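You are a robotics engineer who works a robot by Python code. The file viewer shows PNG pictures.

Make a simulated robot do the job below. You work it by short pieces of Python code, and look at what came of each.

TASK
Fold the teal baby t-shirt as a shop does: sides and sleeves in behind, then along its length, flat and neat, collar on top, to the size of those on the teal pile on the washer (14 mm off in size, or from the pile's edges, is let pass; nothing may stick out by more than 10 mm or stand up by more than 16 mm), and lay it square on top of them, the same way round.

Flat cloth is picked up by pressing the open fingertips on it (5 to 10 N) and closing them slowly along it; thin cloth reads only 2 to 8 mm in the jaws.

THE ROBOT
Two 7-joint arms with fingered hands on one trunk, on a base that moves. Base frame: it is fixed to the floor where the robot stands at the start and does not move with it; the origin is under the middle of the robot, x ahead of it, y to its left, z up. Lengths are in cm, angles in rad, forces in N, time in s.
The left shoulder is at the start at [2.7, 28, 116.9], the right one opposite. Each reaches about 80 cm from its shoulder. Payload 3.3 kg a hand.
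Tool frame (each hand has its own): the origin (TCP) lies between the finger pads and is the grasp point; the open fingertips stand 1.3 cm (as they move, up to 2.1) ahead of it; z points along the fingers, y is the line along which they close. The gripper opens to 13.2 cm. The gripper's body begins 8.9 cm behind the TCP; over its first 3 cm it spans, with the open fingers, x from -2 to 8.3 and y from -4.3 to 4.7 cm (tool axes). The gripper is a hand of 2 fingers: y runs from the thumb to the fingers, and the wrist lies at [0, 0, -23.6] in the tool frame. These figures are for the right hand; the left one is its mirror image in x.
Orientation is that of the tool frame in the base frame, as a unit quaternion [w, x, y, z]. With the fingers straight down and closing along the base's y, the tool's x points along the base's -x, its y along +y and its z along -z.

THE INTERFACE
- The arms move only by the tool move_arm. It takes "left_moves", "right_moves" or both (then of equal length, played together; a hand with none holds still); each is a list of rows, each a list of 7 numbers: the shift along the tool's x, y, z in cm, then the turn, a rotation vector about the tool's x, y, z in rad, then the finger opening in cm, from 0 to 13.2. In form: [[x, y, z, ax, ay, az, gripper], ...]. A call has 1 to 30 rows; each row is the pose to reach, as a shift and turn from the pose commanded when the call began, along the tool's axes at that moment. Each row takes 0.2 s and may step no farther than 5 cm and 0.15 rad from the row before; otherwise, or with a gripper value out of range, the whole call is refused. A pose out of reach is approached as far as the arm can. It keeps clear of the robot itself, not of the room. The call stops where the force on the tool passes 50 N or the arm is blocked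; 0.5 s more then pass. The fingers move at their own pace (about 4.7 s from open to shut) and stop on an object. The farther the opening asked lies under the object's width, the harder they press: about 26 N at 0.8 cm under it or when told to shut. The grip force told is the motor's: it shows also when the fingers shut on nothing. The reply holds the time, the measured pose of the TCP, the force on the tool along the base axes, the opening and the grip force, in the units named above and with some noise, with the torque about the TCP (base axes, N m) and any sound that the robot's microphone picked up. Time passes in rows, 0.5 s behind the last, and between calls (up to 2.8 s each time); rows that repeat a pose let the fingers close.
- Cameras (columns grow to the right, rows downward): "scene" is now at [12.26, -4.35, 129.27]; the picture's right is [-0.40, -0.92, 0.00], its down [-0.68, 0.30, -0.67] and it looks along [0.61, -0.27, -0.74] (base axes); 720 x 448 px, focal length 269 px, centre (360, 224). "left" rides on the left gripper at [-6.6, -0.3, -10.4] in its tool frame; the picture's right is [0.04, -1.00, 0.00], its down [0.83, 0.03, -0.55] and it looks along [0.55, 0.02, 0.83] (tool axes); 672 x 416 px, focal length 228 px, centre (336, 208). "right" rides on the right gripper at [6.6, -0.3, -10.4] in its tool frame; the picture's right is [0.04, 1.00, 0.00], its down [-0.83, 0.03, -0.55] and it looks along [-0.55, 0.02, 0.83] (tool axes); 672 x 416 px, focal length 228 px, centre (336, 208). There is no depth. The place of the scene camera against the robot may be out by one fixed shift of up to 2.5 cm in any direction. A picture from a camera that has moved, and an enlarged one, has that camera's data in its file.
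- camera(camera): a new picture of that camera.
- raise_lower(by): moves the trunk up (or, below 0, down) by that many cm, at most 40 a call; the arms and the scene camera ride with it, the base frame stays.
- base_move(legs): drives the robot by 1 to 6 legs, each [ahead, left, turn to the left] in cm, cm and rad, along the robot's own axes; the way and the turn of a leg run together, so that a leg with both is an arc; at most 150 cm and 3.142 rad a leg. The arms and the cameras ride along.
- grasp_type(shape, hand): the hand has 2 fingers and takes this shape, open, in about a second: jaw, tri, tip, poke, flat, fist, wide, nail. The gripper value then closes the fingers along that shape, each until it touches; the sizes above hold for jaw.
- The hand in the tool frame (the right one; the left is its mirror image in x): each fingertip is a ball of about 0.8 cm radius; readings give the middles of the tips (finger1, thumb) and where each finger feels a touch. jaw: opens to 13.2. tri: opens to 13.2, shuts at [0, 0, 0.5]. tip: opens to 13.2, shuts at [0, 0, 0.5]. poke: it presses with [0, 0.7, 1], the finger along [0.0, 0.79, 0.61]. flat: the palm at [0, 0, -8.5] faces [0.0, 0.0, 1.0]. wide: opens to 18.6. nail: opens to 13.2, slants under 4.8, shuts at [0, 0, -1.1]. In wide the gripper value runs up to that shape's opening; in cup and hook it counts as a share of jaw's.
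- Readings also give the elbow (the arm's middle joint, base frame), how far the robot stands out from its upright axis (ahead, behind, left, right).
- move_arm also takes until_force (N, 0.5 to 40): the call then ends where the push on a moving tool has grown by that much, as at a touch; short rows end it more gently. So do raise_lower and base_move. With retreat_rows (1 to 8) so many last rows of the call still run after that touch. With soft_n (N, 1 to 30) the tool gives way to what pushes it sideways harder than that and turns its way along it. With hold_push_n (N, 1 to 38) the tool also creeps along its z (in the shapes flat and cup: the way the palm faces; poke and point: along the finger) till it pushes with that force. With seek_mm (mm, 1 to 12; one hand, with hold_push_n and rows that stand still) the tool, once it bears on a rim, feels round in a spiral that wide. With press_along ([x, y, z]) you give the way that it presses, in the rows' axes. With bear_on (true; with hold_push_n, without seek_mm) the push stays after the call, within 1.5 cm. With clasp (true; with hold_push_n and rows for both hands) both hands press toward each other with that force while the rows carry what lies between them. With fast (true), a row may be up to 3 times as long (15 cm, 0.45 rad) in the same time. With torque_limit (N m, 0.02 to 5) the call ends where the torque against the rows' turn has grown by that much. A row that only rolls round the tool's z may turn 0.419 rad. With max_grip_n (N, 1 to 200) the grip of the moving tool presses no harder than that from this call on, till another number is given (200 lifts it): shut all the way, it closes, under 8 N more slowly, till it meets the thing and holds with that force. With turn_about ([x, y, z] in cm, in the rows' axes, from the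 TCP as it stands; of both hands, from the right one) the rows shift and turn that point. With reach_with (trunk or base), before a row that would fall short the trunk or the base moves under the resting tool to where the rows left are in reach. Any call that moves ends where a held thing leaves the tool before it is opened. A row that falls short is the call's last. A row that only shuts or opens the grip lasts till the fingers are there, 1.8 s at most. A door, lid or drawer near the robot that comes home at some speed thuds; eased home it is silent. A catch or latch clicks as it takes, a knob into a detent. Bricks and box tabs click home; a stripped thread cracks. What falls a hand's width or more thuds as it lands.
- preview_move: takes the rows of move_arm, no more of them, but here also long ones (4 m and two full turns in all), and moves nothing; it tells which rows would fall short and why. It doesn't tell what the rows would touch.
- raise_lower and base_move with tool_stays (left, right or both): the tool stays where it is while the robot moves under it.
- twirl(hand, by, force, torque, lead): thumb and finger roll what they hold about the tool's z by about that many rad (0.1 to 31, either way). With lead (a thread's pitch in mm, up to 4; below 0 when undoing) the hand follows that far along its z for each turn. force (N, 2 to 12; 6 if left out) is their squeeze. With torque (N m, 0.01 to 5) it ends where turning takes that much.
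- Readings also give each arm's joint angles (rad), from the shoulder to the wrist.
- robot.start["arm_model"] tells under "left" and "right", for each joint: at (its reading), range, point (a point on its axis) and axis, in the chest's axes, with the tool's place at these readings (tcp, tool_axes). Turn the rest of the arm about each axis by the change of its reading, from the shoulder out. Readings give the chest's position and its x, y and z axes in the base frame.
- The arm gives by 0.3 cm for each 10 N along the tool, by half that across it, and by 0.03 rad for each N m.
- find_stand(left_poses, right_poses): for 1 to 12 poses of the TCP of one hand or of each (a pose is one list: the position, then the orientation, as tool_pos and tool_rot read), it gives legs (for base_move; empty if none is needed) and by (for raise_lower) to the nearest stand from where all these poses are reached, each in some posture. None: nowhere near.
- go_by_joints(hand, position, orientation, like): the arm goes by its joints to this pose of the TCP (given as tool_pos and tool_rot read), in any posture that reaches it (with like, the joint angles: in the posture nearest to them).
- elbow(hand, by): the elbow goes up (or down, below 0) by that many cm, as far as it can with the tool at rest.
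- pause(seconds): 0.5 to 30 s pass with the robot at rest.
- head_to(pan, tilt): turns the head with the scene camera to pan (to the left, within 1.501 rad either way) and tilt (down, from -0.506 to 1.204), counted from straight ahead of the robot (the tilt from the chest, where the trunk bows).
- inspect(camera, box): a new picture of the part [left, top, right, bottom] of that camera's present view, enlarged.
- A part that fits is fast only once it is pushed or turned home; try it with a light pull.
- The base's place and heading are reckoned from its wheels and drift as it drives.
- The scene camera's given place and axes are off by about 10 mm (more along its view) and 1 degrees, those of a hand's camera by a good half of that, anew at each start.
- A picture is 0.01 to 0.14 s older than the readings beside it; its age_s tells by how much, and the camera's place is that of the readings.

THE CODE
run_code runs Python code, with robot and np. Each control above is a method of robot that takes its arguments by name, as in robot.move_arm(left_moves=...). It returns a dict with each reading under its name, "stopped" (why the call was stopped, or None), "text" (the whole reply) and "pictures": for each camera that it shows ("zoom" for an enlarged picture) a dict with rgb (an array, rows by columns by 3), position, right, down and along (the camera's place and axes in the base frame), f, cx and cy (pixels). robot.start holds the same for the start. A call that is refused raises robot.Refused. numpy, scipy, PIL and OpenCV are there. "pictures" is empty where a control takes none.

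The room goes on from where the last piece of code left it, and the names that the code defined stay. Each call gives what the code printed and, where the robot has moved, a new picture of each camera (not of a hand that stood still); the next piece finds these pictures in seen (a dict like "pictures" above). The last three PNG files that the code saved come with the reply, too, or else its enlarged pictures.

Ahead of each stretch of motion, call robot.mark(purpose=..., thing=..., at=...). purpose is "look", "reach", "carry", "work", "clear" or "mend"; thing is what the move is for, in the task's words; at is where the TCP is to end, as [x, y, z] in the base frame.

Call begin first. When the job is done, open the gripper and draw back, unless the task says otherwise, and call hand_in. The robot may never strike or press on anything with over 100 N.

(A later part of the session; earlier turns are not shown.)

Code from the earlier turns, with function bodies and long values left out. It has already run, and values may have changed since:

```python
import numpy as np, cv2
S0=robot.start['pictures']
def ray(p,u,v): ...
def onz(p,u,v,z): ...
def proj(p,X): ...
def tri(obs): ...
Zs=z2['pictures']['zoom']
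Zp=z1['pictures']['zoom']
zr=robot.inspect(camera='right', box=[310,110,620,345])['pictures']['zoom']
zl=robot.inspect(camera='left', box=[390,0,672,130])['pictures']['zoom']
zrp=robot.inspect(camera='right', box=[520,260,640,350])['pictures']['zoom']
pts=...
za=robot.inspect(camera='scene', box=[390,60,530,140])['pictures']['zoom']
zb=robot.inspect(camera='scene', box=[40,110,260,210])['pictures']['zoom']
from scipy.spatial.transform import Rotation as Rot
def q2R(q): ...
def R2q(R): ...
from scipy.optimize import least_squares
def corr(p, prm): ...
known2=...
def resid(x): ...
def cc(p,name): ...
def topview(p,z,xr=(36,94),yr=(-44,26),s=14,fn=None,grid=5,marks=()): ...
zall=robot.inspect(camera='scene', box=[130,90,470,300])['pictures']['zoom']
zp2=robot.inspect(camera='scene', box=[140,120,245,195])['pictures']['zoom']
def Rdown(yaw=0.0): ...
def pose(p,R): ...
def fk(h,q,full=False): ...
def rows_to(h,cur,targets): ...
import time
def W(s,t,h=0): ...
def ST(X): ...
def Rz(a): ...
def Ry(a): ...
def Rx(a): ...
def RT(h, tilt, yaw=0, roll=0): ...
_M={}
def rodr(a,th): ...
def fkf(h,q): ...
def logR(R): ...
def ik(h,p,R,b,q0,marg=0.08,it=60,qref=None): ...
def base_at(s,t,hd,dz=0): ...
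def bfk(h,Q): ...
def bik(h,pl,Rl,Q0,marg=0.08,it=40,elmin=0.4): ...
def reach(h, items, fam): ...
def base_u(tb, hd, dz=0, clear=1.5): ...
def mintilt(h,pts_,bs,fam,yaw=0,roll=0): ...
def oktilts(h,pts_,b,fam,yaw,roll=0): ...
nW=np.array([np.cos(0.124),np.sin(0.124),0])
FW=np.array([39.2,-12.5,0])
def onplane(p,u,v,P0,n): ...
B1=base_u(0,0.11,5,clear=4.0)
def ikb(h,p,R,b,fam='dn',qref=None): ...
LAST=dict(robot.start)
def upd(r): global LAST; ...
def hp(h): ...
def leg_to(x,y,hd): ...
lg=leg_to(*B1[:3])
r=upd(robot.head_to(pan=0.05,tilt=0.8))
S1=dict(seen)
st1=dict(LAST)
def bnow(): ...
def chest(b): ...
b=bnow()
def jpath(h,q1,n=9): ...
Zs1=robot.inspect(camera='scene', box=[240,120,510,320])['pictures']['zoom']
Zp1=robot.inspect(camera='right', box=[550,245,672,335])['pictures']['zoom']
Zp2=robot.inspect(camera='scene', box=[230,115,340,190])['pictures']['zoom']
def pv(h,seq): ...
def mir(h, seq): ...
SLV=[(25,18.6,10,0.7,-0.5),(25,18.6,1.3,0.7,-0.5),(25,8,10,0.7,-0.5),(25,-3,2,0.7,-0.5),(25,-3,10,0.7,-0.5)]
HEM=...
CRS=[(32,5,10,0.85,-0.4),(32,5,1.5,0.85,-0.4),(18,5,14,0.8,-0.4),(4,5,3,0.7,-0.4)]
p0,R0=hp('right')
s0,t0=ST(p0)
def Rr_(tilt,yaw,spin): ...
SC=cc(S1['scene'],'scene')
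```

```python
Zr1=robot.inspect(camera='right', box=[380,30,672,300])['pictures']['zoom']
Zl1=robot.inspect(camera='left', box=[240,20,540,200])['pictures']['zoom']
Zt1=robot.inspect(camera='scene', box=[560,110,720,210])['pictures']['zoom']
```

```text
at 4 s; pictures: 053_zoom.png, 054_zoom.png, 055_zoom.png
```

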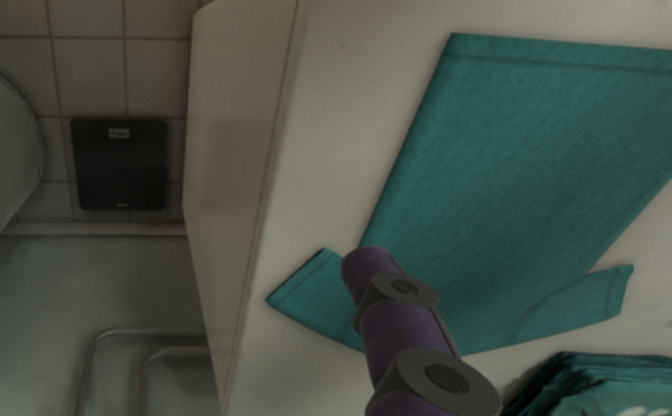

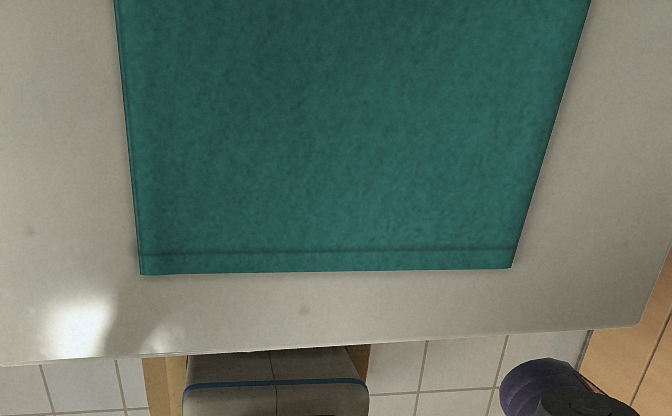

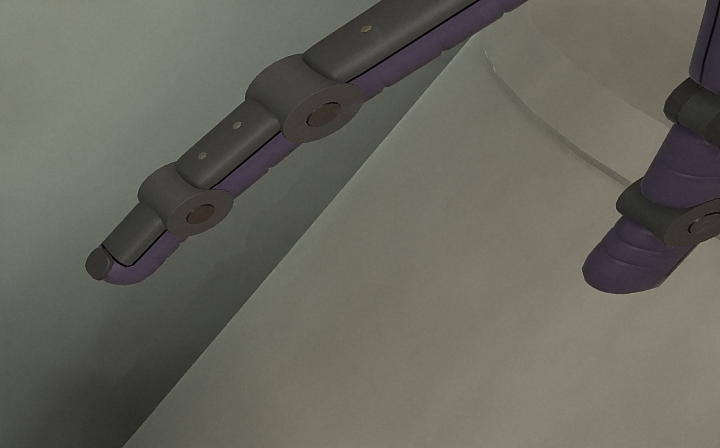

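```python
def tipsof(s):
    return {(h,i):np.array(s[h+'_tool_pos'])+q2R(s[h+'_tool_rot'])@np.array(t) for h in ('left','right') for i,t in enumerate(s[h+'_fingertips'])}
tips1=tipsof(st1)
# picture registry: id -> (camera, stand, heading)
REG={}
def reg(p,cam,stand,hd): REG[id(p)]=(cam,stand,hd,p)
for p in (Zs,Zp,za,zb,S0['scene'],zp2,zall): reg(p,'scene',0,0.003)
for p in (zr,zrp,S0['right']): reg(p,'right',0,0.003)
for p in (zl,S0['left']): reg(p,'left',0,0.003)
for p in (Zs1,Zp2,Zt1,S1['scene']): reg(p,'scene',1,0.109)
for p in (Zr1,Zp1,S1['right']): reg(p,'right',1,0.109)
for p in (Zl1,S1['left']): reg(p,'left',1,0.109)
OBS={k:list(v) for k,v in pts.items()}
OBS['hemL']+=[(Zs1,196.5,371),(Zl1,140.5,275)]
OBS['hemR']+=[(Zs1,523.5,388),(Zl1,511,267.5),(Zr1,451,32.5)]
OBS['slR_out']+=[(Zs1,561,176),(Zr1,265,299)]
OBS['slR_in']+=[(Zs1,530,221.5),(Zr1,325,248)]
OBS['pitR']+=[(Zs1,493,211)]
OBS['pitL']=[(Zs,204,238),(Zs1,234.5,201),(Zr1,589,272)]
OBS['neckR']+=[(Zs1,403,120)];OBS['neckL']+=[(Zs1,328,118)]
OBS['slL_out']=[(Zs,88.5,228),(Zs1,172,163),(Zr1,620,313)]
OBS['slL_in']=[(Zs,163,262),(Zs1,198,209),(Zr1,634,264)]
OBS['spot1']+=[(Zs1,365,113)];OBS['spot2']+=[(Zs1,341,415),(Zl1,304,310)];OBS['spot3']+=[(Zs1,118,338),(Zl1,29,231)]
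OBS['spot4']=[(Zp,320,429),(Zs1,102,156),(zr,545,269)]
FREE={'pawmid':[(Zp,316,198),(Zp2,323,202),(Zp1,547,249)],
 'pawsmall':[(Zp,244,222),(zrp,345,259),(Zp1,635,243)],
 'pawbig':[(Zp,247,179),(Zp1,533,301)],
 'neckN':[(Zp2,526,245),(Zp1,342,200)],'neckF':[(Zp2,548,138),(Zp1,231,329)],
 'shN':[(Zp,487,222),(Zp2,459,283),(Zp1,472,150)],'shF':[(Zp2,512,105),(Zp1,245,362)],
 'neckN2':[(Zp2,535,280),(Zp1,289,166)],'neckN3':[(Zp,543,246),(Zp2,531,322),(Zp1,260,123)],
 'hemN3':[(Zp,528,297),(Zp2,485,376),(Zp1,333,57)],
 'foldN':[(Zp,165,303),(zrp,488,190),(Zp2,128,268)],'foldF':[(Zp,131,161),(zrp,338,359),(Zp1,556,366)],
 'foldN3':[(Zp,205,374),(zrp,405,110),(Zp2,150,350)]}
KN=list(known2)+[(Zs1,107,58,tips1['left',0]),(Zs1,375,64,tips1['left',1]),(Zt1,124,264,tips1['right',0]),(Zt1,612,266,tips1['right',1])]
def camfix(p,par,stand=True):
    cam,sd,hd,_=REG[id(p)]; q=corr(p,par[cam])
    if cam=='scene': q['position']=q['position']+Rz(hd)@par['shift']
    if stand and sd in par['stand']:
        d=par['stand'][sd];R=Rz(d[2]);c=np.array([60,-10,0.])
        q['position']=R@(q['position']-c)+c+[d[0],d[1],0]
        for k in ('right','down','along'): q[k]=R@q[k]
    return q
def run_ba(stands,prior_stand=(1.0,1.0,0.02),zprior=None):
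    n1=list(OBS);n2=list(FREE);k=22+3*len(stands)
    def unpack(x):
        par={'scene':x[0:6],'right':x[6:12],'left':x[12:18],'shift':x[18:21],'zt':x[21],'stand':{s:x[22+3*i:25+3*i] for i,s in enumerate(stands)}}
        X={n:np.array([x[k+2*i],x[k+2*i+1],x[21]+(0 if n.startswith('spot') else 0.3)]) for i,n in enumerate(n1)}
        kk=k+2*len(n1);X.update({n:x[kk+3*i:kk+3*i+3] for i,n in enumerate(n2)});return par,X
    def res(x):
        par,X=unpack(x);r=[];C={i:camfix(v[3],par) for i,v in REG.items()}
        for D,sg in ((OBS,0.6),(FREE,0.8)):
            for n in D:
                for p,u,v in D[n]: r+=list((proj(C[id(p)],X[n])-[u,v])/p['f']*250/sg)
        for p,u,v,Xk in KN: r+=list((proj(camfix(p,par,False),Xk)-[u,v])/p['f']*250/(1.2 if REG[id(p)][0]=='scene' else 3))
        r+=list(par['scene'][:3]/0.9)+list(par['scene'][3:]/0.015)+list(par['shift']/1.3)
        for c in ('left','right'): r+=list(par[c][:3]/0.5)+list(par[c][3:]/0.008)
        for s in stands: r+=list(par['stand'][s]/np.array(prior_stand))
        if zprior: r.append((par['zt']-zprior)/0.05)
        return np.array(r)
    x0=np.r_[np.zeros(21),85.1,np.zeros(3*len(stands)),np.concatenate([onz(cc(OBS[n][0][0],REG[id(OBS[n][0][0])][0]),*OBS[n][0][1:],85.3)[:2] for n in n1]),np.concatenate([tri([(cc(p,REG[id(p)][0]),u,v) for p,u,v in FREE[n]])[0] for n in n2])]
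    s=least_squares(res,x0,loss='soft_l1');par,X=unpack(s.x);print('cost',s.cost,'max',np.abs(s.fun).max(),len(s.fun));return par,X
PAR,XX=run_ba([0])
for k,v in PAR.items(): print(k,v if k=='stand' else np.round(v,3))
for n,v in XX.items(): print(n,v.round(2),ST(v).round(2))
```

```text
cost 20.983711245639768 max 1.80113391773693 220
scene [ 0.013  1.21  -1.299 -0.019  0.006  0.014]
right [ 0.184 -0.062  0.77  -0.002  0.001  0.004]
left [-0.478  0.045  0.008 -0.003  0.006  0.001]
shift [-1.012  0.16   0.103]
zt 85.213
stand {0: array([ 0.04324543, -0.07771313,  0.00331562])}
hemL [44.17 -3.8  85.51] [-0.03 13.34]
hemR [ 46.48 -30.58  85.51] [  0.   -13.55]
slR_out [ 73.22 -36.46  85.51] [ 26.14 -21.67]
slR_in [ 65.69 -32.56  85.51] [ 18.97 -17.15]
pitR [ 66.89 -28.86  85.51] [ 20.48 -13.56]
neckR [ 80.99 -18.68  85.51] [35.4  -4.62]
neckL [80.24 -9.54 85.51] [35.42  4.56]
slL_out [69.16  6.59 85.51] [25.76 21.57]
slL_in [62.67  1.73 85.51] [18.87 17.28]
spot1 [ 82.09 -13.98  85.21] [ 3.689e+01 -3.000e-02]
spot2 [ 42.16 -16.16  85.21] [-3.08  1.2 ]
spot3 [46.54  4.04 85.21] [ 3.   20.94]
pitL [64.39 -1.98 85.51] [20.27 13.43]
spot4 [69.81 15.12 85.21] [27.13 30.01]
pawmid [80.51 12.62 90.86] [37.57 26.61]
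pawsmall [79.6  15.85 90.94] [36.94 29.9 ]
pawbig [84.17 15.89 90.66] [41.5  29.55]
neckN [79.75  3.18 89.97] [36.02 17.27]
neckF [88.23  4.33 90.48] [44.56 17.7 ]
shN [75.78  5.02 90.39] [32.21 19.44]
shF [90.46  6.7  90.65] [46.99 19.87]
neckN2 [80.13  3.15 87.92] [36.39 17.21]
neckN3 [79.7   3.48 85.85] [35.99 17.57]
hemN3 [76.13  4.8  85.19] [32.55 19.19]
foldN [74.82 19.37 90.6 ] [32.48 33.82]
foldF [88.55 21.48 90.74] [46.34 34.76]
foldN3 [74.78 19.76 86.41] [32.48 34.22]
at 4 s; pictures: none, as the robot has not moved
```

```python
from scipy.spatial.transform import Slerp, RotationSpline
from scipy.interpolate import PchipInterpolator
ZT=85.2
def cc(p,name):
    q=corr(p,PAR[name])
    if name=='scene': q['position']=q['position']+Rz(LAST['robot x, y, heading'][2])@PAR['shift']
    return q
def path(start,wps,n=None,ts=None,ds=4.0,da=0.13):
    # start=(p,R,g); wps=[(p,R,g)...]; smooth path sampled in n rows
    A=[start]+list(wps);P=np.array([a[0] for a in A],float);Rs=Rot.from_matrix([a[1] for a in A]);G=np.array([a[2] for a in A],float)
    seg=np.maximum(np.maximum(np.linalg.norm(np.diff(P,axis=0),axis=1)/ds,(Rs[:-1].inv()*Rs[1:]).magnitude()/da),0.3)
    T=np.r_[0,np.cumsum(seg)] if ts is None else np.r_[0,ts]
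    if n is None: n=int(np.ceil(T[-1]))
    tt=np.linspace(0,T[-1],n+1)[1:]
    pp=PchipInterpolator(T,P)(tt);rr=Slerp(T,Rs)(np.clip(tt,0,T[-1])).as_matrix();gg=np.interp(tt,T,G)
    return [(pp[i],rr[i],float(gg[i])) for i in range(n)]
def now(h,g=None): p,R=hp(h);return (p,R,LAST[h+'_width'] if g is None else g)
def mkrows(h,seq):
    rows=rows_to(h,hp(h),seq)
    # keep rotation vectors continuous
    for r in rows: r[6]=float(np.clip(r[6],0,13.2))
    return rows
def pv2(Ls=None,Rs=None):
    kw={}
    if Ls: kw['left_moves']=mkrows('left',Ls)
    if Rs: kw['right_moves']=mkrows('right',Rs)
    return '\n'.join(l for l in robot.preview_move(**kw)['text'].split('\n') if 'fingertips' not in l)
def g3(seq): return [(p,R,3) for p,R in seq]
p0,R0=hp('right'); s0,t0=ST(p0)
for name,pre in (
 ('long way',[(W(s0,t0+8*k,23),Rr_(0.16*k,0.17*k,np.pi*(1-k/4)*1)) for k in (1,2,3)]),
 ('short way',[(W(s0,t0+8*k,23),Rr_(0.16*k,0.17*k,-np.pi*(1-k/4))) for k in (1,2,3)]),
 ('short way, flat',[(W(s0+6,t0+7*k,26),Rr_(tl,0.17*k,-np.pi*(1-k/4))) for k,tl in ((1,1.0),(2,1.2),(3,1.0))]),
 ('long way, flat',[(W(s0+6,t0+7*k,26),Rr_(tl,0.17*k,np.pi*(1-k/4))) for k,tl in ((1,1.0),(2,1.2),(3,1.0))]),
 ):
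    Lq=mir('left',[SLV[0]]*3+SLV)
    print(name,pv2(g3(Lq),g3(pre+mir('right',HEM))))
```

```text
long way right hand would fall short: row 1, 2, 3, 4, 5, 6, 7, 8 (row 1: the arm would meet the robot's body; short by 1.6 cm and 0.192 rad; another posture of the arm reaches the last pose; with reach_with the robot looks for a place from which the rows are in reach)
short way right hand would fall short: row 2, 3, 4, 5, 6, 7, 8 (row 2: the arm would meet the robot's body; short by 5.9 cm and 0.471 rad; another posture of the arm reaches the last pose; with reach_with the robot looks for a place from which the rows are in reach)
short way, flat right hand would fall short: row 3, 4, 5, 6, 7, 8 (row 3: the arm would meet the robot's body; short by 5.2 cm and 0.611 rad; another posture of the arm reaches the last pose; with reach_with the robot looks for a place from which the rows are in reach)
long way, flat right hand would fall short: row 1, 3, 4, 5, 6, 7, 8 (row 1: the arm would meet the robot's body; short by 6.4 cm and 0.89 rad; another posture of the arm reaches the last pose; with reach_with the robot looks for a place from which the rows are in reach)
at 4 s; pictures: scene
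```

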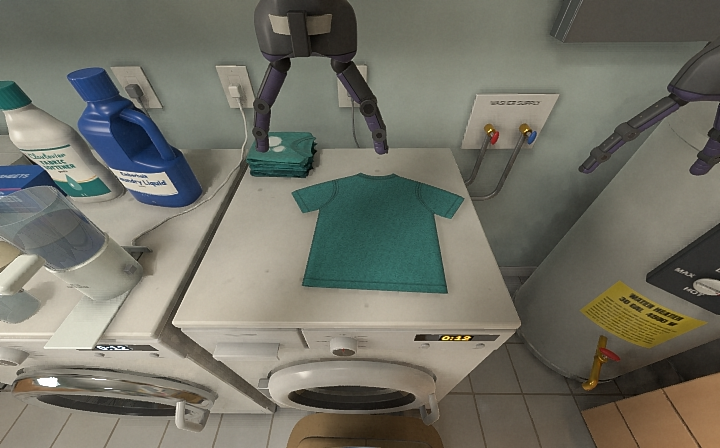

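```python
def brief(r):
    o=['t=%.1f stopped=%s'%(r['clock'],r['stopped'])]
    for h in ('left','right'):
        p=np.array(r[h+'_tool_pos']);o.append('%s st=%s h=%.2f F=%s w=%.2f g=%.1f q=%s tips=%s'%(h[0].upper(),ST(p).round(2),p[2]-ZT,r[h+'_ft_force'],r[h+'_width'],r[h+'_gripper_force'],np.round(r[h+'_joint angles'],2).tolist(),r[h+'_fingertips']))
    keys=('clock','left_','right_','trunk','robot x','stands','chest','head')
    o+=[l for l in r['text'].split('\n') if not l.startswith(keys) or 'touch' in l or 'mean' in l]
    print('\n'.join(o))
def go(Ls=None,Rs=None,quiet=False,**kw):
    if Ls and Rs:
        n=max(len(Ls),len(Rs));Ls=Ls+[Ls[-1]]*(n-len(Ls));Rs=Rs+[Rs[-1]]*(n-len(Rs))
    if Ls: kw['left_moves']=mkrows('left',Ls)
    if Rs: kw['right_moves']=mkrows('right',Rs)
    r=upd(robot.move_arm(**kw))
    if not quiet: brief(r)
    return r
RLs=RT('left',0.7,-0.45); RRh=RT('right',0.7,0.7)
pL=W(24.7,18.6,9)
Ls=path(now('left'),[(pL,RLs,3.0)],n=14); Ls=[(p,R,3.0) for p,R,g in Ls]
print(pv2(Ls))
robot.mark(purpose='reach',thing='left sleeve of the teal t-shirt',at=pL.round(1).tolist())
r=go(Ls)
```

```text
every row is in reach
t=7.6 stopped=None
L st=[24.58 18.64] h=9.10 F=[1.6, 0.2, -1.7] w=3.02 g=0.1 q=[1.97, 0.46, -2.2, 1.51, -0.54, -0.06, -2.5] tips=[[-0.06, 2.29, 0.52], [-0.03, -2.29, 0.37]]
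R st=[  8.22 -35.98] h=22.93 F=[0.0, 0.1, -0.1] w=13.19 g=0.0 q=[2.45, -0.16, 2.22, 1.4, 1.29, 0.9, 2.06] tips=[[0.02, 7.46, 0.51], [-0.06, -7.43, 0.49]]
left joints allow a turn about the tool's z of: [0.698, -6.283]
at 8 s; pictures: scene, left
```

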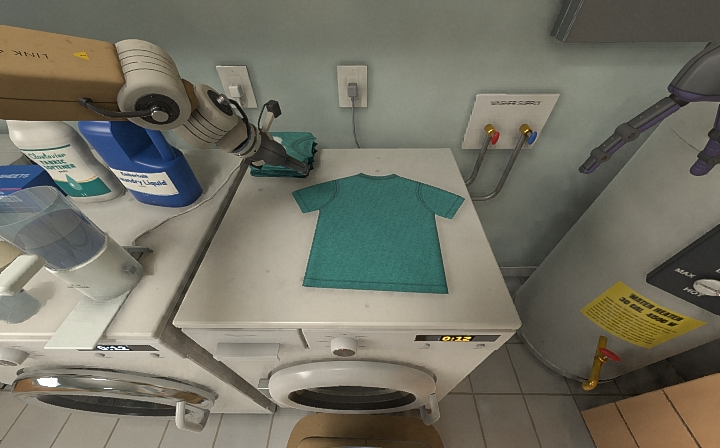

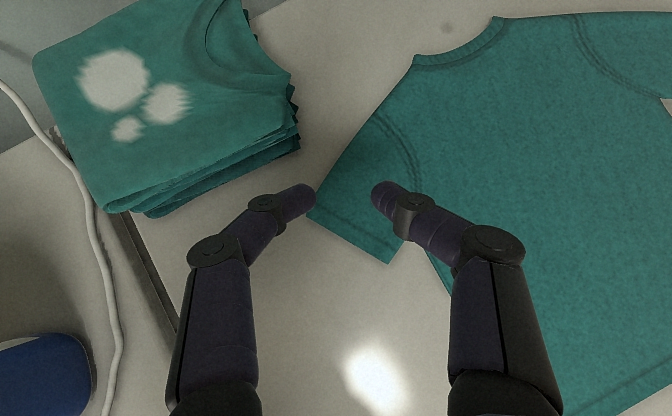

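```python
S2=dict(seen); st2=dict(LAST)
Zl2=robot.inspect(camera='left', box=[10,0,370,223])['pictures']['zoom']
Zl3=robot.inspect(camera='left', box=[280,0,672,290])['pictures']['zoom']
pR=W(2.2,11.2,9)
q,e,P=ikb('right',pR,RRh,bnow(),qref=np.array([1.1,0.3,-1.4,1.7,-0.3,-1.5,2.0]));print(q.round(2),e,P[3].round(0))
for sw in ([1.0,0.3,-1.3,1.75,-0.3,-1.5,2.2],[0.8,0.0,-1.1,1.75,0,-1.6,2.0]):
    q,e,P=ik('right',pR,RRh,bnow(),np.array(sw));print(q.round(2),e,P[3].round(0))
```

```text
[ 0.53 -0.31 -0.91  1.89  0.02 -1.75  1.88] 0.028184333211599612 [ 29. -35.  94.]
[ 0.52 -0.32 -0.88  1.89 -0.05 -1.75  1.92] 0.007258841864971487 [ 29. -35.  94.]
[ 0.52 -0.32 -0.9   1.89 -0.02 -1.75  1.9 ] 0.005748953813346408 [ 29. -35.  94.]
at 8 s; pictures: 064_zoom.png, 065_zoom.png
```

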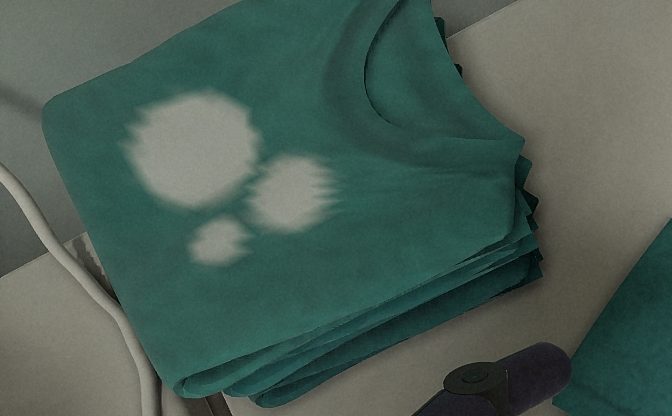

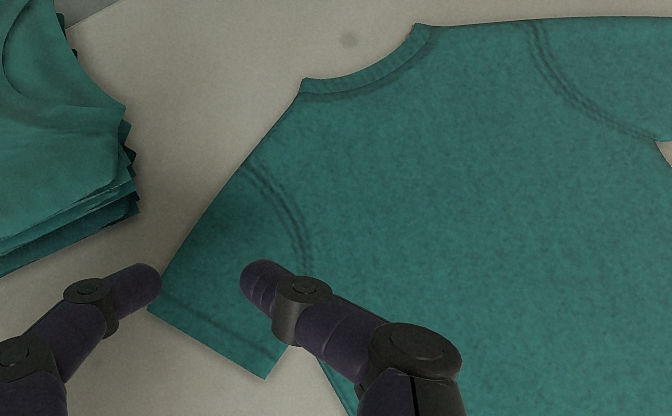

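```python
def allsol(h,p,R,b,N=300,marg=0.05):
    rg=_M[h][5];rs=np.random.RandomState(0);Q0=rs.uniform(rg[:,0],rg[:,1],(N,7));c,Cx=chest(b)
    Q,e,P=bik(h,np.tile(Cx.T@(p-c),(N,1)),np.tile(Cx.T@R,(N,1,1)),Q0,marg=marg,it=60,elmin=0.25)
    m=e<0.1;Q=Q[m];E=P[m][:,3]@Cx.T+c;o=np.argsort(E[:,2]);return Q[o],E[o]
for tl,yw in ((0.7,0.7),(0.8,0.8),(0.9,0.8)):
    Q,E=allsol('right',pR,RT('right',tl,yw),bnow());print(tl,yw,len(Q))
    for i in np.linspace(0,len(Q)-1,12).astype(int): print('  ',Q[i].round(2),E[i].round(0))
```

```text
0.7 0.7 130
   [ 0.48 -0.35 -0.82  1.88 -0.22 -1.76  2.01] [ 28. -35.  94.]
   [ 0.48 -0.35 -0.82  1.88 -0.22 -1.76  2.01] [ 28. -35.  94.]
   [ 0.48 -0.35 -0.82  1.88 -0.22 -1.76  2.01] [ 28. -35.  94.]
   [ 0.48 -0.35 -0.82  1.88 -0.22 -1.76  2.01] [ 28. -35.  94.]
   [ 0.56 -0.29 -0.97  1.89  0.18 -1.76  1.8 ] [ 30. -36.  94.]
   [ 0.66 -0.26 -1.11  1.87  0.57 -1.77  1.6 ] [ 32. -36.  96.]
   [ 0.83 -0.25 -1.31  1.81  1.11 -1.83  1.32] [ 35. -36.  98.]
   [ 0.95 -0.26 -1.43  1.76  1.42 -1.9   1.18] [ 37. -35. 101.]
   [ 1.65 -0.18 -1.53  1.77 -1.36 -0.62 -1.94] [ 43. -37. 119.]
   [ 1.78 -0.19 -1.66  1.79 -1.21 -0.53 -1.87] [ 43. -37. 122.]
   [ 2.17 -0.31 -2.02  1.85 -0.77 -0.34 -1.65] [ 38. -34. 130.]
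   [ 2.25 -0.35 -2.1   1.86 -0.66 -0.31 -1.59] [ 36. -33. 132.]
0.8 0.8 130
   [ 0.39 -0.3  -0.81  1.97 -0.12 -1.63  1.79] [ 26. -36.  92.]
   [ 0.37 -0.33 -0.75  1.96 -0.3  -1.63  1.89] [ 26. -36.  92.]
   [ 0.36 -0.35 -0.7   1.96 -0.42 -1.63  1.95] [ 25. -35.  93.]
   [ 0.36 -0.35 -0.7   1.96 -0.42 -1.63  1.95] [ 25. -35.  93.]
   [ 0.36 -0.35 -0.7   1.96 -0.42 -1.63  1.95] [ 25. -35.  93.]
   [ 0.49 -0.24 -1.    1.96  0.42 -1.63  1.48] [ 28. -37.  93.]
   [ 0.73 -0.24 -1.28  1.87  1.32 -1.71  0.98] [ 33. -37.  96.]
   [ 0.77 -0.24 -1.32  1.86  1.42 -1.73  0.93] [ 34. -36.  97.]
   [ 1.43 -0.08 -1.39  1.86 -1.38 -0.82 -2.19] [ 44. -40. 113.]
   [ 1.56 -0.07 -1.52  1.88 -1.25 -0.75 -2.12] [ 44. -40. 116.]
   [ 2.09 -0.22 -2.04  1.94 -0.69 -0.53 -1.81] [ 40. -36. 129.]
   [ 2.3  -0.35 -2.23  1.96 -0.45 -0.48 -1.67] [ 36. -33. 133.]
0.9 0.8 120
   [ 0.38 -0.21 -0.86  2.02 -0.14 -1.5   1.87] [ 26. -39.  91.]
   [ 0.37 -0.22 -0.82  2.01 -0.27 -1.5   1.96] [ 26. -38.  91.]
   [ 0.36 -0.24 -0.75  2.01 -0.48 -1.5   2.09] [ 26. -38.  92.]
   [ 0.45 -0.19 -1.06  2.    0.56 -1.51  1.4 ] [ 28. -39.  92.]
   [ 0.5  -0.2  -1.14  1.98  0.86 -1.51  1.19] [ 28. -38.  93.]
   [ 0.51 -0.21 -1.16  1.97  0.97 -1.51  1.11] [ 29. -38.  93.]
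   [ 0.6  -0.26 -1.25  1.92  1.41 -1.54  0.79] [ 30. -36.  94.]
   [ 1.2  -0.05 -1.24  1.92 -1.42 -1.04 -2.36] [ 42. -41. 107.]
   [ 1.28 -0.04 -1.32  1.93 -1.35 -1.   -2.31] [ 43. -41. 109.]
   [ 1.69 -0.06 -1.74  1.97 -1.01 -0.83 -2.06] [ 44. -40. 119.]
   [ 2.1  -0.24 -2.11  2.   -0.62 -0.7  -1.78] [ 40. -36. 129.]
   [ 2.25 -0.35 -2.24  2.01 -0.46 -0.67 -1.67] [ 37. -33. 132.]
at 8 s; pictures: none, as the robot has not moved
```

```python
RRh=RT('right',0.75,0.75)
q,e,P=ik('right',pR,RRh,bnow(),np.array([1.65,-0.12,-1.57,1.83,-1.2,-0.65,-2.0]));print(q.round(2),e);jpath('right',q)
qR=q
```

```text
[ 1.67 -0.13 -1.59  1.84 -1.25 -0.65 -1.99] 0.00012213122171370305
  tcp [ 56. -53. 109.] z [ 0. -0. -1.] elbow [ 36. -43. 138.] wrist [ 56. -53. 132.]
  tcp [ 56. -74. 115.] z [ 0.2 -0.5 -0.9] elbow [ 37. -44. 137.] wrist [ 53. -63. 136.]
  tcp [ 46. -89. 133.] z [ 0.  -0.9 -0.4] elbow [ 38. -44. 136.] wrist [ 45. -67. 143.]
  tcp [ 31. -85. 158.] z [-0.3 -0.9  0.3] elbow [ 39. -43. 134.] wrist [ 38. -63. 152.]
  tcp [ 21. -60. 175.] z [-0.5 -0.4  0.8] elbow [ 40. -42. 132.] wrist [ 32. -51. 157.]
  tcp [ 20. -26. 173.] z [-0.4  0.4  0.8] elbow [ 41. -41. 130.] wrist [ 31. -35. 154.]
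  tcp [ 28.  -0. 151.] z [-0.2  0.9  0.3] elbow [ 42. -39. 127.] wrist [ 32. -22. 143.]
  tcp [ 38.   6. 120.] z [ 0.2  0.9 -0.3] elbow [ 43. -38. 123.] wrist [ 34. -16. 128.]
  tcp [47. -6. 94.] z [ 0.5  0.5 -0.7] elbow [ 43. -38. 119.] wrist [ 36. -18. 111.]
at 8 s; pictures: none, as the robot has not moved
```

```python
pR1=W(3,4,15); 
q,e,P=ik('right',pR1,RRh,bnow(),qR);print(q.round(2),e,P[3].round(0))
robot.mark(purpose='reach',thing='left hem corner of the teal t-shirt',at=pR1.round(1).tolist())
try:
    r=upd(robot.go_by_joints(hand='right',position=pR1.tolist(),orientation=[float(a) for a in R2q(RRh)],like=q.tolist()));brief(r)
except robot.Refused as ex: print('refused',ex)
```

```text
[ 1.79  0.12 -1.45  2.11 -1.37 -0.48 -1.9 ] 0.0005886117643119875 [ 44. -45. 123.]
refused it found no way there; nothing moved
at 8 s; pictures: scene
```

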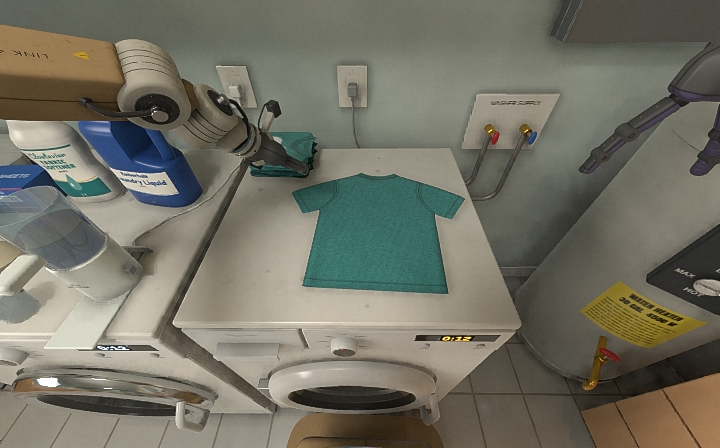

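```python
def dev(h,q1):
    q0=np.array(LAST[h+'_joint angles']);c,Cx=chest(bnow());a=np.linspace(0,1,15)[:,None]
    T,_,P,_=bfk(h,q0+(q1-q0)*a);T=T@Cx.T+c;d=T[-1]-T[0];u=np.clip((T-T[0])@d/(d@d),0,1)
    return np.linalg.norm(T-T[0]-u[:,None]*d,axis=1).max(),T[:,2].min()-min(T[0,2],T[-1,2])
out=[]
for s,t,hh in ((2.2,11.2,10),(5,0,15),(10,-10,18),(20,-15,18),(20,-25,20),(10,-25,25),(28,-20,20)):
    for tl,yw in ((0.75,0.75),(0.9,0.3),(1.2,0.3)):
        Q,E=allsol('right',W(s,t,hh),RT('right',tl,yw),bnow(),N=120)
        m=Q[:,2]<0.3 if len(Q) else []
        if np.sum(m)==0: continue
        D=np.array([dev('right',q) for q in Q[m]]);i=D[:,0].argmin();print((s,t,hh),tl,yw,D[i].round(0),Q[m][i].round(2),E[m][i].round(0))
```

```text
(2.2, 11.2, 10) 0.75 0.75 [35.  0.] [ 0.83 -0.23 -1.32  1.85  1.21 -1.81  1.2 ] [ 35. -36.  98.]
(2.2, 11.2, 10) 0.9 0.3 [50.  0.] [ 0.83 -0.24 -1.25  1.84 -0.34 -1.85  2.95] [ 35. -36.  98.]
(2.2, 11.2, 10) 1.2 0.3 [56.  0.] [ 0.82 -0.31 -1.28  1.75 -1.36 -1.96 -2.32] [ 34. -34.  99.]
(5, 0, 15) 0.75 0.75 [77.  0.] [ 1.69  0.27 -1.34  2.15 -1.41 -0.47 -2.04] [ 45. -50. 120.]
(5, 0, 15) 0.9 0.3 [85.  0.] [ 2.18 -0.2  -1.85  2.18 -1.41 -0.53 -0.97] [ 39. -37. 132.]
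(5, 0, 15) 1.2 0.3 [48.  0.] [ 0.5  -0.15 -0.72  2.27 -1.42 -1.89 -2.94] [ 30. -40.  93.]
(10, -10, 18) 0.75 0.75 [75.  0.] [ 1.58  0.62 -1.1   2.11 -1.42 -0.28 -2.44] [ 43. -60. 118.]
(10, -10, 18) 0.9 0.3 [36. -0.] [ 0.47 -0.35 -0.2   2.33 -0.5  -1.96  1.9 ] [ 29. -36.  94.]
(10, -10, 18) 1.2 0.3 [40. -1.] [ 0.29 -0.35 -0.01  2.45 -1.21 -1.54  2.41] [ 24. -37.  91.]
(20, -15, 18) 0.75 0.75 [75.  0.] [ 1.62  0.67 -1.22  1.63 -1.2  -0.13 -2.95] [ 42. -61. 119.]
(20, -15, 18) 0.9 0.3 [36.  0.] [ 0.68 -0.35  0.14  1.99 -0.51 -1.76  1.68] [ 34. -36.  97.]
(20, -15, 18) 1.2 0.3 [34. -2.] [ 0.4  -0.35  0.06  2.13 -0.23 -1.34  1.4 ] [ 27. -37.  93.]
(20, -25, 20) 0.75 0.75 [81.  0.] [ 2.12  0.9  -1.96  1.65 -0.8   0.26 -2.95] [ 36. -67. 126.]
(20, -25, 20) 0.9 0.3 [33. -3.] [ 0.78 -0.25  0.29  2.03  0.03 -1.89  1.05] [ 36. -39.  98.]
(20, -25, 20) 1.2 0.3 [26. -6.] [ 0.68 -0.35  0.23  2.14  0.94 -1.66  0.16] [ 34. -37.  97.]
(10, -25, 25) 0.75 0.75 [77.  0.] [ 1.75  1.07 -1.02  2.03 -1.42  0.15 -2.8 ] [ 34. -70. 121.]
(10, -25, 25) 0.9 0.3 [80.  0.] [ 2.    1.02 -1.33  2.4  -1.42 -0.24 -2.01] [ 34. -69. 125.]
(28, -20, 20) 0.75 0.75 [24.  0.] [ 1.4  -0.13  0.18  0.85  1.42 -1.82 -0.46] [ 44. -41. 114.]
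(28, -20, 20) 0.9 0.3 [25.  0.] [ 1.07 -0.18 -0.11  1.43  1.41 -1.63  0.12] [ 41. -40. 105.]
(28, -20, 20) 1.2 0.3 [42. -1.] [ 0.73 -0.11  0.28  1.75 -0.89 -1.2   2.01] [ 36. -43.  97.]
at 8 s; pictures: none, as the robot has not moved
```

```python
HEM=[(2.2,-11.2,10,0.75,-0.75),(2.2,-11.2,1.3,0.75,-0.75),(2.2,-7,5,0.75,-0.75),(2.2,-3.5,2,0.75,-0.75),(2.2,-3.5,10,0.75,-0.75)]
t0_=time.time();good=[]
for sgn in (-1,1):
  for (s,t,hh) in ((26,-34,22),(22,-30,20),(30,-22,18),(15,-40,25)):
    for tl in (0.8,1.2):
        pre=[(W((s0+s)/2,(t0+t)/2,23),Rr_(tl*0.6,0,sgn*np.pi*0.8)),(W(s,t,hh),Rr_(tl,0,sgn*np.pi*0.5)),(W(s,t+4,hh),Rr_(tl,0.1,sgn*np.pi*0.15)),(W((s+2)/2,(t+11)/2,15),Rr_(0.85,0.5,0))]
        txt=pv('right',pre+mir('right',HEM));print(sgn,(s,t,hh),tl,txt[:150])
print(time.time()-t0_)
```

```text
-1 (26, -34, 22) 0.8 right hand would fall short: row 2, 3, 4, 5, 6, 7, 8, 9 (row 2: joint 3, 7 at its end (1 is at the shoulder); short by 2.4 cm and 0.262 rad; another p
-1 (26, -34, 22) 1.2 right hand would fall short: row 2, 3, 4, 5, 6, 7, 8, 9 (row 2: joint 3, 7 at its end (1 is at the shoulder); short by 1.0 cm and 0.105 rad; another p
-1 (22, -30, 20) 0.8 right hand would fall short: row 2, 3, 4, 5, 6, 7, 8, 9 (row 2: joint 3, 7 at its end (1 is at the shoulder); short by 2.3 cm and 0.279 rad; another p
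-1 (22, -30, 20) 1.2 right hand would fall short: row 2, 3, 4, 5, 6, 7, 8, 9 (row 2: the arm would meet the robot's body; short by 1.5 cm and 0.192 rad; another posture of
-1 (30, -22, 18) 0.8 right hand would fall short: row 2, 3, 4, 5, 6, 7, 8, 9 (row 2: the arm would meet the robot's body; short by 10.0 cm and 0.716 rad; another posture o
-1 (30, -22, 18) 1.2 right hand would fall short: row 1, 2, 3, 4, 5, 6, 7, 8, 9 (row 1: the arm would meet the robot's body; short by 1.0 cm and 0.07 rad; another posture 
-1 (15, -40, 25) 0.8 right hand would fall short: row 3, 4, 5, 6, 7, 8, 9 (row 3: joint 3, 7 at its end (1 is at the shoulder); short by 3.5 cm and 0.942 rad; another post
-1 (15, -40, 25) 1.2 right hand would fall short: row 3, 4, 5, 6, 7, 8, 9 (row 3: joint 3, 7 at its end (1 is at the shoulder); short by 1.6 cm and 0.436 rad; another post
1 (26, -34, 22) 0.8 right hand would fall short: row 4, 5, 6, 7, 8, 9 (row 4: the arm would meet the robot's body; short by 22.5 cm and 5.323 rad; another posture of the 
1 (26, -34, 22) 1.2 right hand would fall short: row 3, 4, 5, 6, 7, 8, 9 (row 3: the arm would meet the robot's body; short by 2.0 cm and 0.628 rad; another posture of th
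1 (22, -30, 20) 0.8 right hand would fall short: row 2, 3, 4, 5, 6, 7, 8, 9 (row 2: the arm would meet the robot's body; short by 3.9 cm and 0.471 rad; another posture of
1 (22, -30, 20) 1.2 right hand would fall short: row 1, 2, 3, 4, 5, 6, 7, 8, 9 (row 1: the arm would meet the robot's body; short by 3.2 cm and 0.401 rad; another posture
1 (30, -22, 18) 0.8 right hand would fall short: row 2, 3, 4, 5, 6, 7, 8, 9 (row 2: the arm would meet the robot's body; short by 12.6 cm and 0.908 rad; another posture o
1 (30, -22, 18) 1.2 right hand would fall short: row 1, 2, 3, 4, 5, 6, 7, 8, 9 (row 1: the arm would meet the robot's body; short by 6.2 cm and 0.454 rad; another posture
1 (15, -40, 25) 0.8 right hand would fall short: row 4, 5, 6, 7, 8, 9 (row 4: the arm would meet the robot's body; short by 24.3 cm and 5.428 rad; another posture of the 
1 (15, -40, 25) 1.2 right hand would fall short: row 4, 5, 6, 7, 8, 9 (row 4: the arm would meet the robot's body; short by 22.8 cm and 5.114 rad; another posture of the 
5.331614255905151
at 8 s; pictures: scene
```

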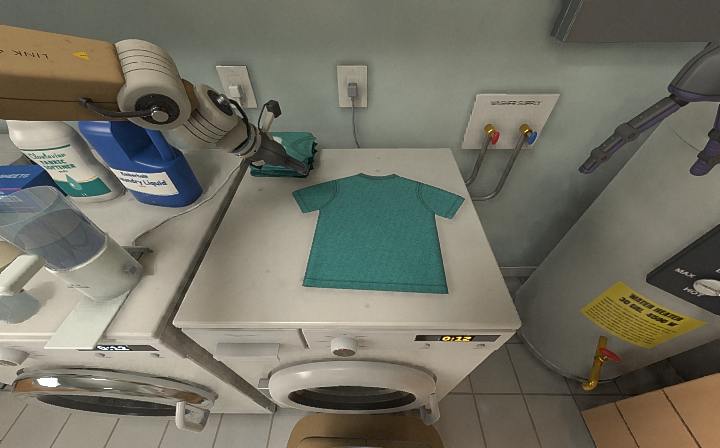

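```python
cands=[]
for s,t,hh in ((15,-15,18),(22,-15,18),(22,-25,20),(28,-20,20),(28,-28,22),(32,-22,20),(24,-8,18),(30,-12,18)):
    for tl,yw in ((0.75,0.75),(0.9,0.3),(1.2,0.3),(1.1,0.7),(0.9,1.2)):
        Q,E=allsol('right',W(s,t,hh),RT('right',tl,yw),bnow(),N=100,marg=0.15)
        if not len(Q): continue
        m=(Q[:,2]<0.1)&(Q[:,1]>-0.1)
        if m.sum()==0: continue
        D=np.array([dev('right',q) for q in Q[m]]);i=D[:,0].argmin();cands.append((D[i,0],(s,t,hh),tl,yw,Q[m][i]))
cands.sort(key=lambda a:a[0])
for c_ in cands[:14]: print(round(c_[0]),c_[1:4],c_[4].round(2))
```

```text
28 ((28, -28, 22), 0.9, 0.3) [ 1.12 -0.   -0.02  1.43  1.32 -1.79  0.11]
33 ((22, -15, 18), 0.9, 0.3) [ 0.91  0.06 -0.62  1.8   1.32 -1.8   0.72]
34 ((22, -25, 20), 0.9, 0.3) [ 0.8  -0.07  0.04  1.92  0.56 -1.86  0.81]
37 ((15, -15, 18), 1.2, 0.3) [ 0.32 -0.1  -0.34  2.33  0.47 -1.42  1.14]
39 ((24, -8, 18), 1.2, 0.3) [ 0.58 -0.09 -0.43  1.87  0.2  -1.21  1.57]
41 ((30, -12, 18), 1.2, 0.3) [ 0.7  -0.07 -0.17  1.64 -0.25 -1.09  1.8 ]
44 ((22, -15, 18), 1.2, 0.3) [ 0.53 -0.05  0.01  2.02 -0.78 -1.26  2.19]
47 ((30, -12, 18), 0.9, 0.3) [ 1.01 -0.07 -0.07  1.36 -0.88 -1.37  2.34]
48 ((32, -22, 20), 1.2, 0.3) [ 0.82  0.13  0.08  1.54 -0.82 -1.    2.17]
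51 ((28, -20, 20), 1.2, 0.3) [ 0.77  0.23 -0.06  1.75 -0.95 -1.03  2.51]
52 ((30, -12, 18), 1.1, 0.7) [ 1.01  0.12  0.01  1.23 -1.19 -0.79  2.27]
52 ((24, -8, 18), 1.1, 0.7) [ 0.9   0.12 -0.11  1.59 -1.31 -0.85  2.63]
56 ((28, -28, 22), 1.2, 0.3) [ 0.84  0.43  0.04  1.69 -1.19 -0.84  2.7 ]
56 ((32, -22, 20), 1.1, 0.7) [ 1.16  0.34  0.    0.96 -1.28 -0.58  2.21]
at 8 s; pictures: none, as the robot has not moved
```

```python
done=False
for i in (1,3,2,4,0):
    _,pp,tl,yw,q=cands[i];p=W(*pp)
    robot.mark(purpose='reach',thing='left hem corner of the teal t-shirt',at=p.round(1).tolist())
    try:
        r=upd(robot.go_by_joints(hand='right',position=p.tolist(),orientation=[float(a) for a in R2q(RT('right',tl,yw))],like=q.tolist()));print(pp);brief(r);done=True;break
    except robot.Refused as ex: print(pp,'refused',ex)
if done: print(pv('right',mir('right',HEM+SLV+CRS)))
```

```text
(22, -15, 18) refused it found no way there; nothing moved
(15, -15, 18) refused it found no way there; nothing moved
(22, -25, 20) refused it found no way there; nothing moved
(24, -8, 18) refused it found no way there; nothing moved
(28, -28, 22)
t=11.9 stopped=None
L st=[24.59 18.65] h=9.10 F=[1.6, 0.2, -1.5] w=3.02 g=0.0 q=[1.98, 0.46, -2.2, 1.51, -0.54, -0.06, -2.5] tips=[[-0.06, 2.29, 0.52], [-0.03, -2.29, 0.37]]
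R st=[ 28.23 -27.99] h=21.79 F=[0.3, 0.2, 0.0] w=13.19 g=0.1 q=[1.11, 0.0, -0.01, 1.45, 1.26, -1.8, 0.16] tips=[[0.02, 7.46, 0.51], [-0.06, -7.43, 0.49]]
right hand would fall short: row 1, 2, 3, 7, 8, 9, 10, 11, 12, 13 (row 1: the arm would meet the robot's body; short by 1.2 cm and 0.017 rad; another posture of the arm reaches the last pose; with reach_with the robot looks for a place from which the rows are in reach)
at 12 s; pictures: scene, right
```

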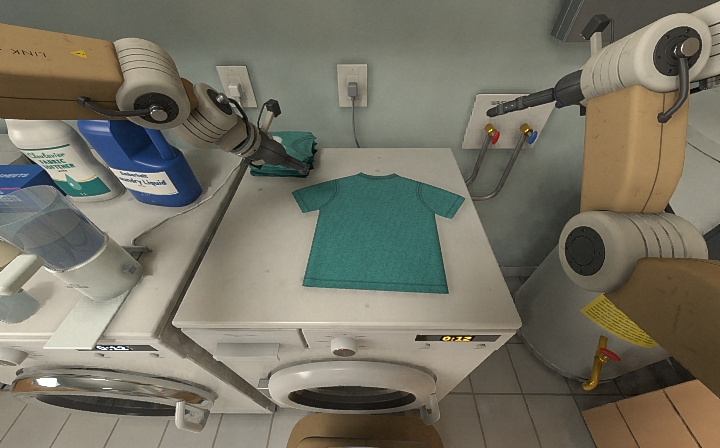

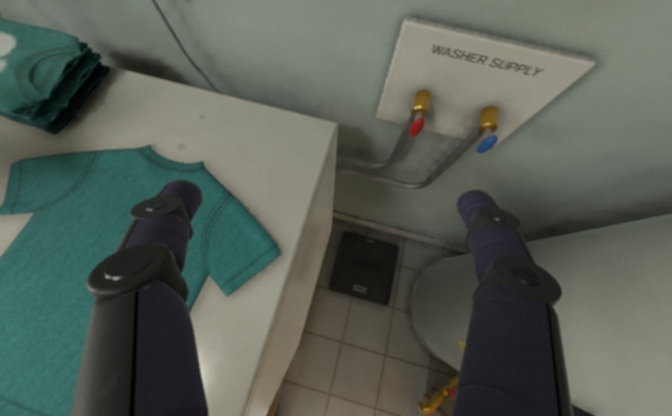

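```python
S3=dict(seen); st3=dict(LAST)
for tl,yw in ((0.6,0.8),(0.75,0.9),(0.85,0.75),(0.9,0.8),(0.8,1.0),(0.7,1.1),(0.9,0.6),(1.0,0.7)):
    H=[(2.2,-11.2,6,tl,-yw),(2.2,-11.2,1.3,tl,-yw),(2.2,-7,5,tl,-yw),(2.2,-3.5,2,tl,-yw),(2.2,-3.5,8,tl,-yw)]
    print(tl,yw,pv('right',mir('right',H))[:170])
    pre=[(W(20,-12,12),RT('right',0.8,0.7))]
    print('    via',pv('right',pre+mir('right',H))[:170])
```

```text
0.6 0.8 right hand would fall short: row 1, 2, 3 (row 1: the arm would meet the robot's body; short by 5.0 cm and 0.052 rad; another posture of the arm reaches the last pose; wit
    via right hand would fall short: row 2, 3, 4 (row 2: the arm would meet the robot's body; short by 6.1 cm and 0.035 rad; another posture of the arm reaches the last pose; wit
0.75 0.9 right hand would fall short: row 1, 2, 3, 4 (row 1: the arm would meet the robot's body; short by 6.2 cm and 0.087 rad; another posture of the arm reaches the last pose; 
    via right hand would fall short: row 2, 3, 4, 5 (row 2: the arm would meet the robot's body; short by 8.7 cm and 0.052 rad; another posture of the arm reaches the last pose; 
0.85 0.75 right hand would fall short: row 1, 2, 3 (row 1: the arm would meet the robot's body; short by 3.1 cm and 0.035 rad; another posture of the arm reaches the last pose; wit
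    via right hand would fall short: row 2, 3, 4, 5 (row 2: the arm would meet the robot's body; short by 8.4 cm and 0.017 rad; another posture of the arm reaches the last pose; 
0.9 0.8 right hand would fall short: row 1, 2, 3, 4 (row 1: the arm would meet the robot's body; short by 7.4 cm and 0.07 rad; another posture of the arm reaches the last pose; w
    via right hand would fall short: row 2, 3, 4, 5, 6 (row 2: the arm would meet the robot's body; short by 13.5 cm and 0.07 rad; another posture of the arm reaches the last pos
0.8 1.0 right hand would fall short: row 1, 2, 3, 4 (row 1: the arm would meet the robot's body; short by 8.5 cm and 0.122 rad; another posture of the arm reaches the last pose; 
    via right hand would fall short: row 2, 3, 4, 5 (row 2: the arm would meet the robot's body; short by 12.4 cm and 0.122 rad; another posture of the arm reaches the last pose;
0.7 1.1 right hand would fall short: row 1, 2, 3, 4, 5 (row 1: the arm would meet the robot's body; short by 9.8 cm and 0.175 rad; another posture of the arm reaches the last pos
    via right hand would fall short: row 2, 3, 4, 5, 6 (row 2: the arm would meet the robot's body; short by 10.9 cm and 0.157 rad; another posture of the arm reaches the last po
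0.9 0.6 every row is in reach
    via every row is in reach
1.0 0.7 every row is in reach
    via right hand would fall short: row 2, 3, 4, 5, 6 (row 2: the arm would meet the robot's body; short by 17.4 cm and 0.122 rad; another posture of the arm reaches the last po
at 12 s; pictures: scene
```

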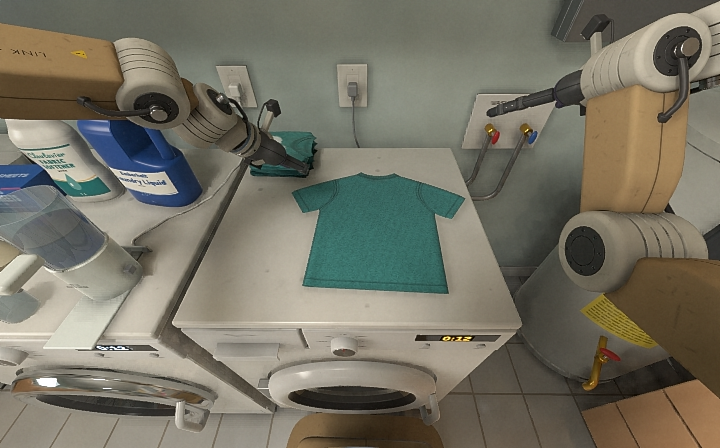

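```python
for p in (Zl2,Zl3,S2['left']): reg(p,'left',1,0.109)
for p in (S3['right'],): reg(p,'right',1,0.109)
L3=cc(Zl3,'left')
for n,(u,v) in {'slL_out':(147,309),'slL_in':(264,379),'neckL':(303,77),'neckR':(416,22.5),'pitR':(655,141),'spot1':(349,39)}.items():
    print(n,ST(onz(L3,u,v,85.5)).round(2),ST(XX[n]).round(2)); OBS[n].append((Zl3,u,v))
FREE['pawmid'].append((Zl2,290,193));FREE['pawsmall'].append((Zl2,219,241));FREE['pawbig'].append((Zl2,191,149));FREE['neckN'].append((Zl2,524,141));FREE['foldF'].append((Zl2,46,103));FREE['hemN3'].append((Zl2,543,277))
t2=tipsof(st2);print([proj(L3,t2['left',i]).round(0) for i in (0,1)])
KN+=[(Zl3,141,284,t2['left',0]),(Zl3,261,281,t2['left',1])]
PAR,XX=run_ba([0])
for k,v in PAR.items(): print(k,v if k=='stand' else np.round(v,3))
for n,v in XX.items(): print(n,v.round(2),ST(v).round(2))
for tl,yw in ((0.9,0.6),(0.85,0.6),(0.8,0.6),(0.9,0.7),(0.8,0.5)):
    RRh=RT('right',tl,yw)
    Rs=path(now('right'),[(W(12,-4,12),RRh,2.6),(W(2,11,6),RRh,2.6)],n=20)
    print(tl,yw,pv2(None,Rs+[(W(2,11,1.1),RRh,2.6),(W(3,9,1.1),RRh,0),(W(3,7,4),RRh,0),(W(3,4,2),RRh,0)])[:200])
```

```text
slL_out [26.16 21.6 ] [25.76 21.57]
slL_in [18.81 17.05] [18.87 17.28]
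neckL [35.6   4.63] [35.42  4.56]
neckR [35.46 -4.42] [35.4  -4.62]
pitR [ 20.44 -13.47] [ 20.48 -13.56]
spot1 [36.6   0.35] [ 3.689e+01 -3.000e-02]
[array([141., 284.]), array([259., 283.])]
cost 32.299832601692046 max 2.51524621128925 248
scene [-0.014  1.239 -1.283 -0.018  0.007  0.015]
right [ 0.194 -0.069  0.809 -0.003 -0.001  0.005]
left [-0.492  0.144  0.033  0.002  0.006  0.   ]
shift [-0.953  0.193  0.088]
zt 85.135
stand {0: array([ 0.03882283, -0.0236523 ,  0.00280272])}
hemL [44.28 -3.74 85.44] [ 0.09 13.39]
hemR [ 46.57 -30.57  85.44] [  0.09 -13.54]
slR_out [ 73.33 -36.5   85.44] [ 26.25 -21.72]
slR_in [ 65.79 -32.58  85.44] [ 19.07 -17.18]
pitR [ 66.89 -28.88  85.44] [ 20.48 -13.59]
neckR [ 81.18 -18.64  85.44] [35.58 -4.6 ]
neckL [80.52 -9.52 85.44] [35.7   4.56]
slL_out [69.56  6.69 85.44] [26.16 21.63]
slL_in [62.67  1.56 85.44] [18.86 17.11]
spot1 [ 82.15 -14.    85.14] [36.94 -0.05]
spot2 [ 42.25 -16.11  85.14] [-2.99  1.24]
spot3 [46.67  4.09 85.14] [ 3.13 20.99]
pitL [64.55 -1.98 85.44] [20.43 13.42]
spot4 [70.   15.14 85.14] [27.31 30.02]
pawmid [80.79 12.74 90.74] [37.87 26.71]
pawsmall [79.89 15.93 90.84] [37.24 29.96]
pawbig [84.54 16.12 90.52] [41.89 29.76]
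neckN [79.85  3.18 89.84] [36.12 17.26]
neckF [88.44  4.33 90.4 ] [44.77 17.68]
shN [75.97  5.03 90.3 ] [32.41 19.43]
shF [90.69  6.7  90.57] [47.21 19.85]
neckN2 [80.33  3.16 87.84] [36.59 17.2 ]
neckN3 [79.89  3.48 85.76] [36.18 17.55]
hemN3 [76.05  4.71 85.09] [32.46 19.11]
foldN [75.03 19.4  90.51] [32.69 33.83]
foldF [88.64 21.04 90.84] [46.39 34.31]
foldN3 [75.   19.8  86.32] [32.7  34.23]
0.9 0.6 every row is in reach
0.85 0.6 every row is in reach
0.8 0.6 every row is in reach
0.9 0.7 right hand would fall short: row 21 (row 21: the arm would meet the robot's body; short by 4.9 cm and 0.0 rad; another posture of the arm reaches the last pose; with reach_with the robot looks for a p
0.8 0.5 every row is in reach
at 12 s; pictures: scene
```

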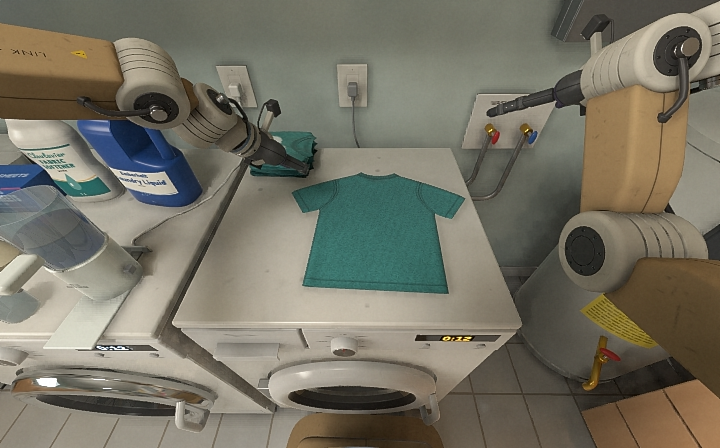

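```python
ZT=85.15
def TP(s,t,h,R,off=0.45): return W(s,t,h)-off*R[:,2]   # TCP for given middle of the two tip balls
RRh=RT('right',0.8,0.6)
Rs=path(now('right'),[(W(12,-4,12),RRh,2.6),(TP(1.8,11.1,3.2,RRh),RRh,2.6)],n=20);Rs=[(p,R,2.6) for p,R,g in Rs]
Ls=path(now('left',3.0),[(TP(24.95,18.7,3.2,RLs),RLs,3.0)],n=20)
print(pv2(Ls,Rs))
robot.mark(purpose='reach',thing='left sleeve and hem corner of the teal t-shirt',at=Rs[-1][0].round(1).tolist())
r=go(Ls,Rs)
```

```text
every row is in reach
t=17.2 stopped=None
L st=[24.67 18.94] h=3.51 F=[1.6, 0.3, -1.5] w=3.02 g=0.0 q=[1.84, 0.44, -2.23, 1.46, -0.44, -0.12, -2.55] tips=[[-0.06, 2.29, 0.52], [-0.03, -2.29, 0.37]]
R st=[ 1.27 10.83] h=3.71 F=[-0.6, -0.1, 0.4] w=2.64 g=0.0 q=[0.77, -0.13, -1.54, 1.86, 1.08, -1.6, 1.61] tips=[[-0.06, 2.09, 0.43], [-0.04, -2.19, 0.4]]
left joints allow a turn about the tool's z of: [0.524, -6.283]
right joints allow a turn about the tool's z of: [1.571, -3.84]
at 17 s; pictures: scene, right, left
```

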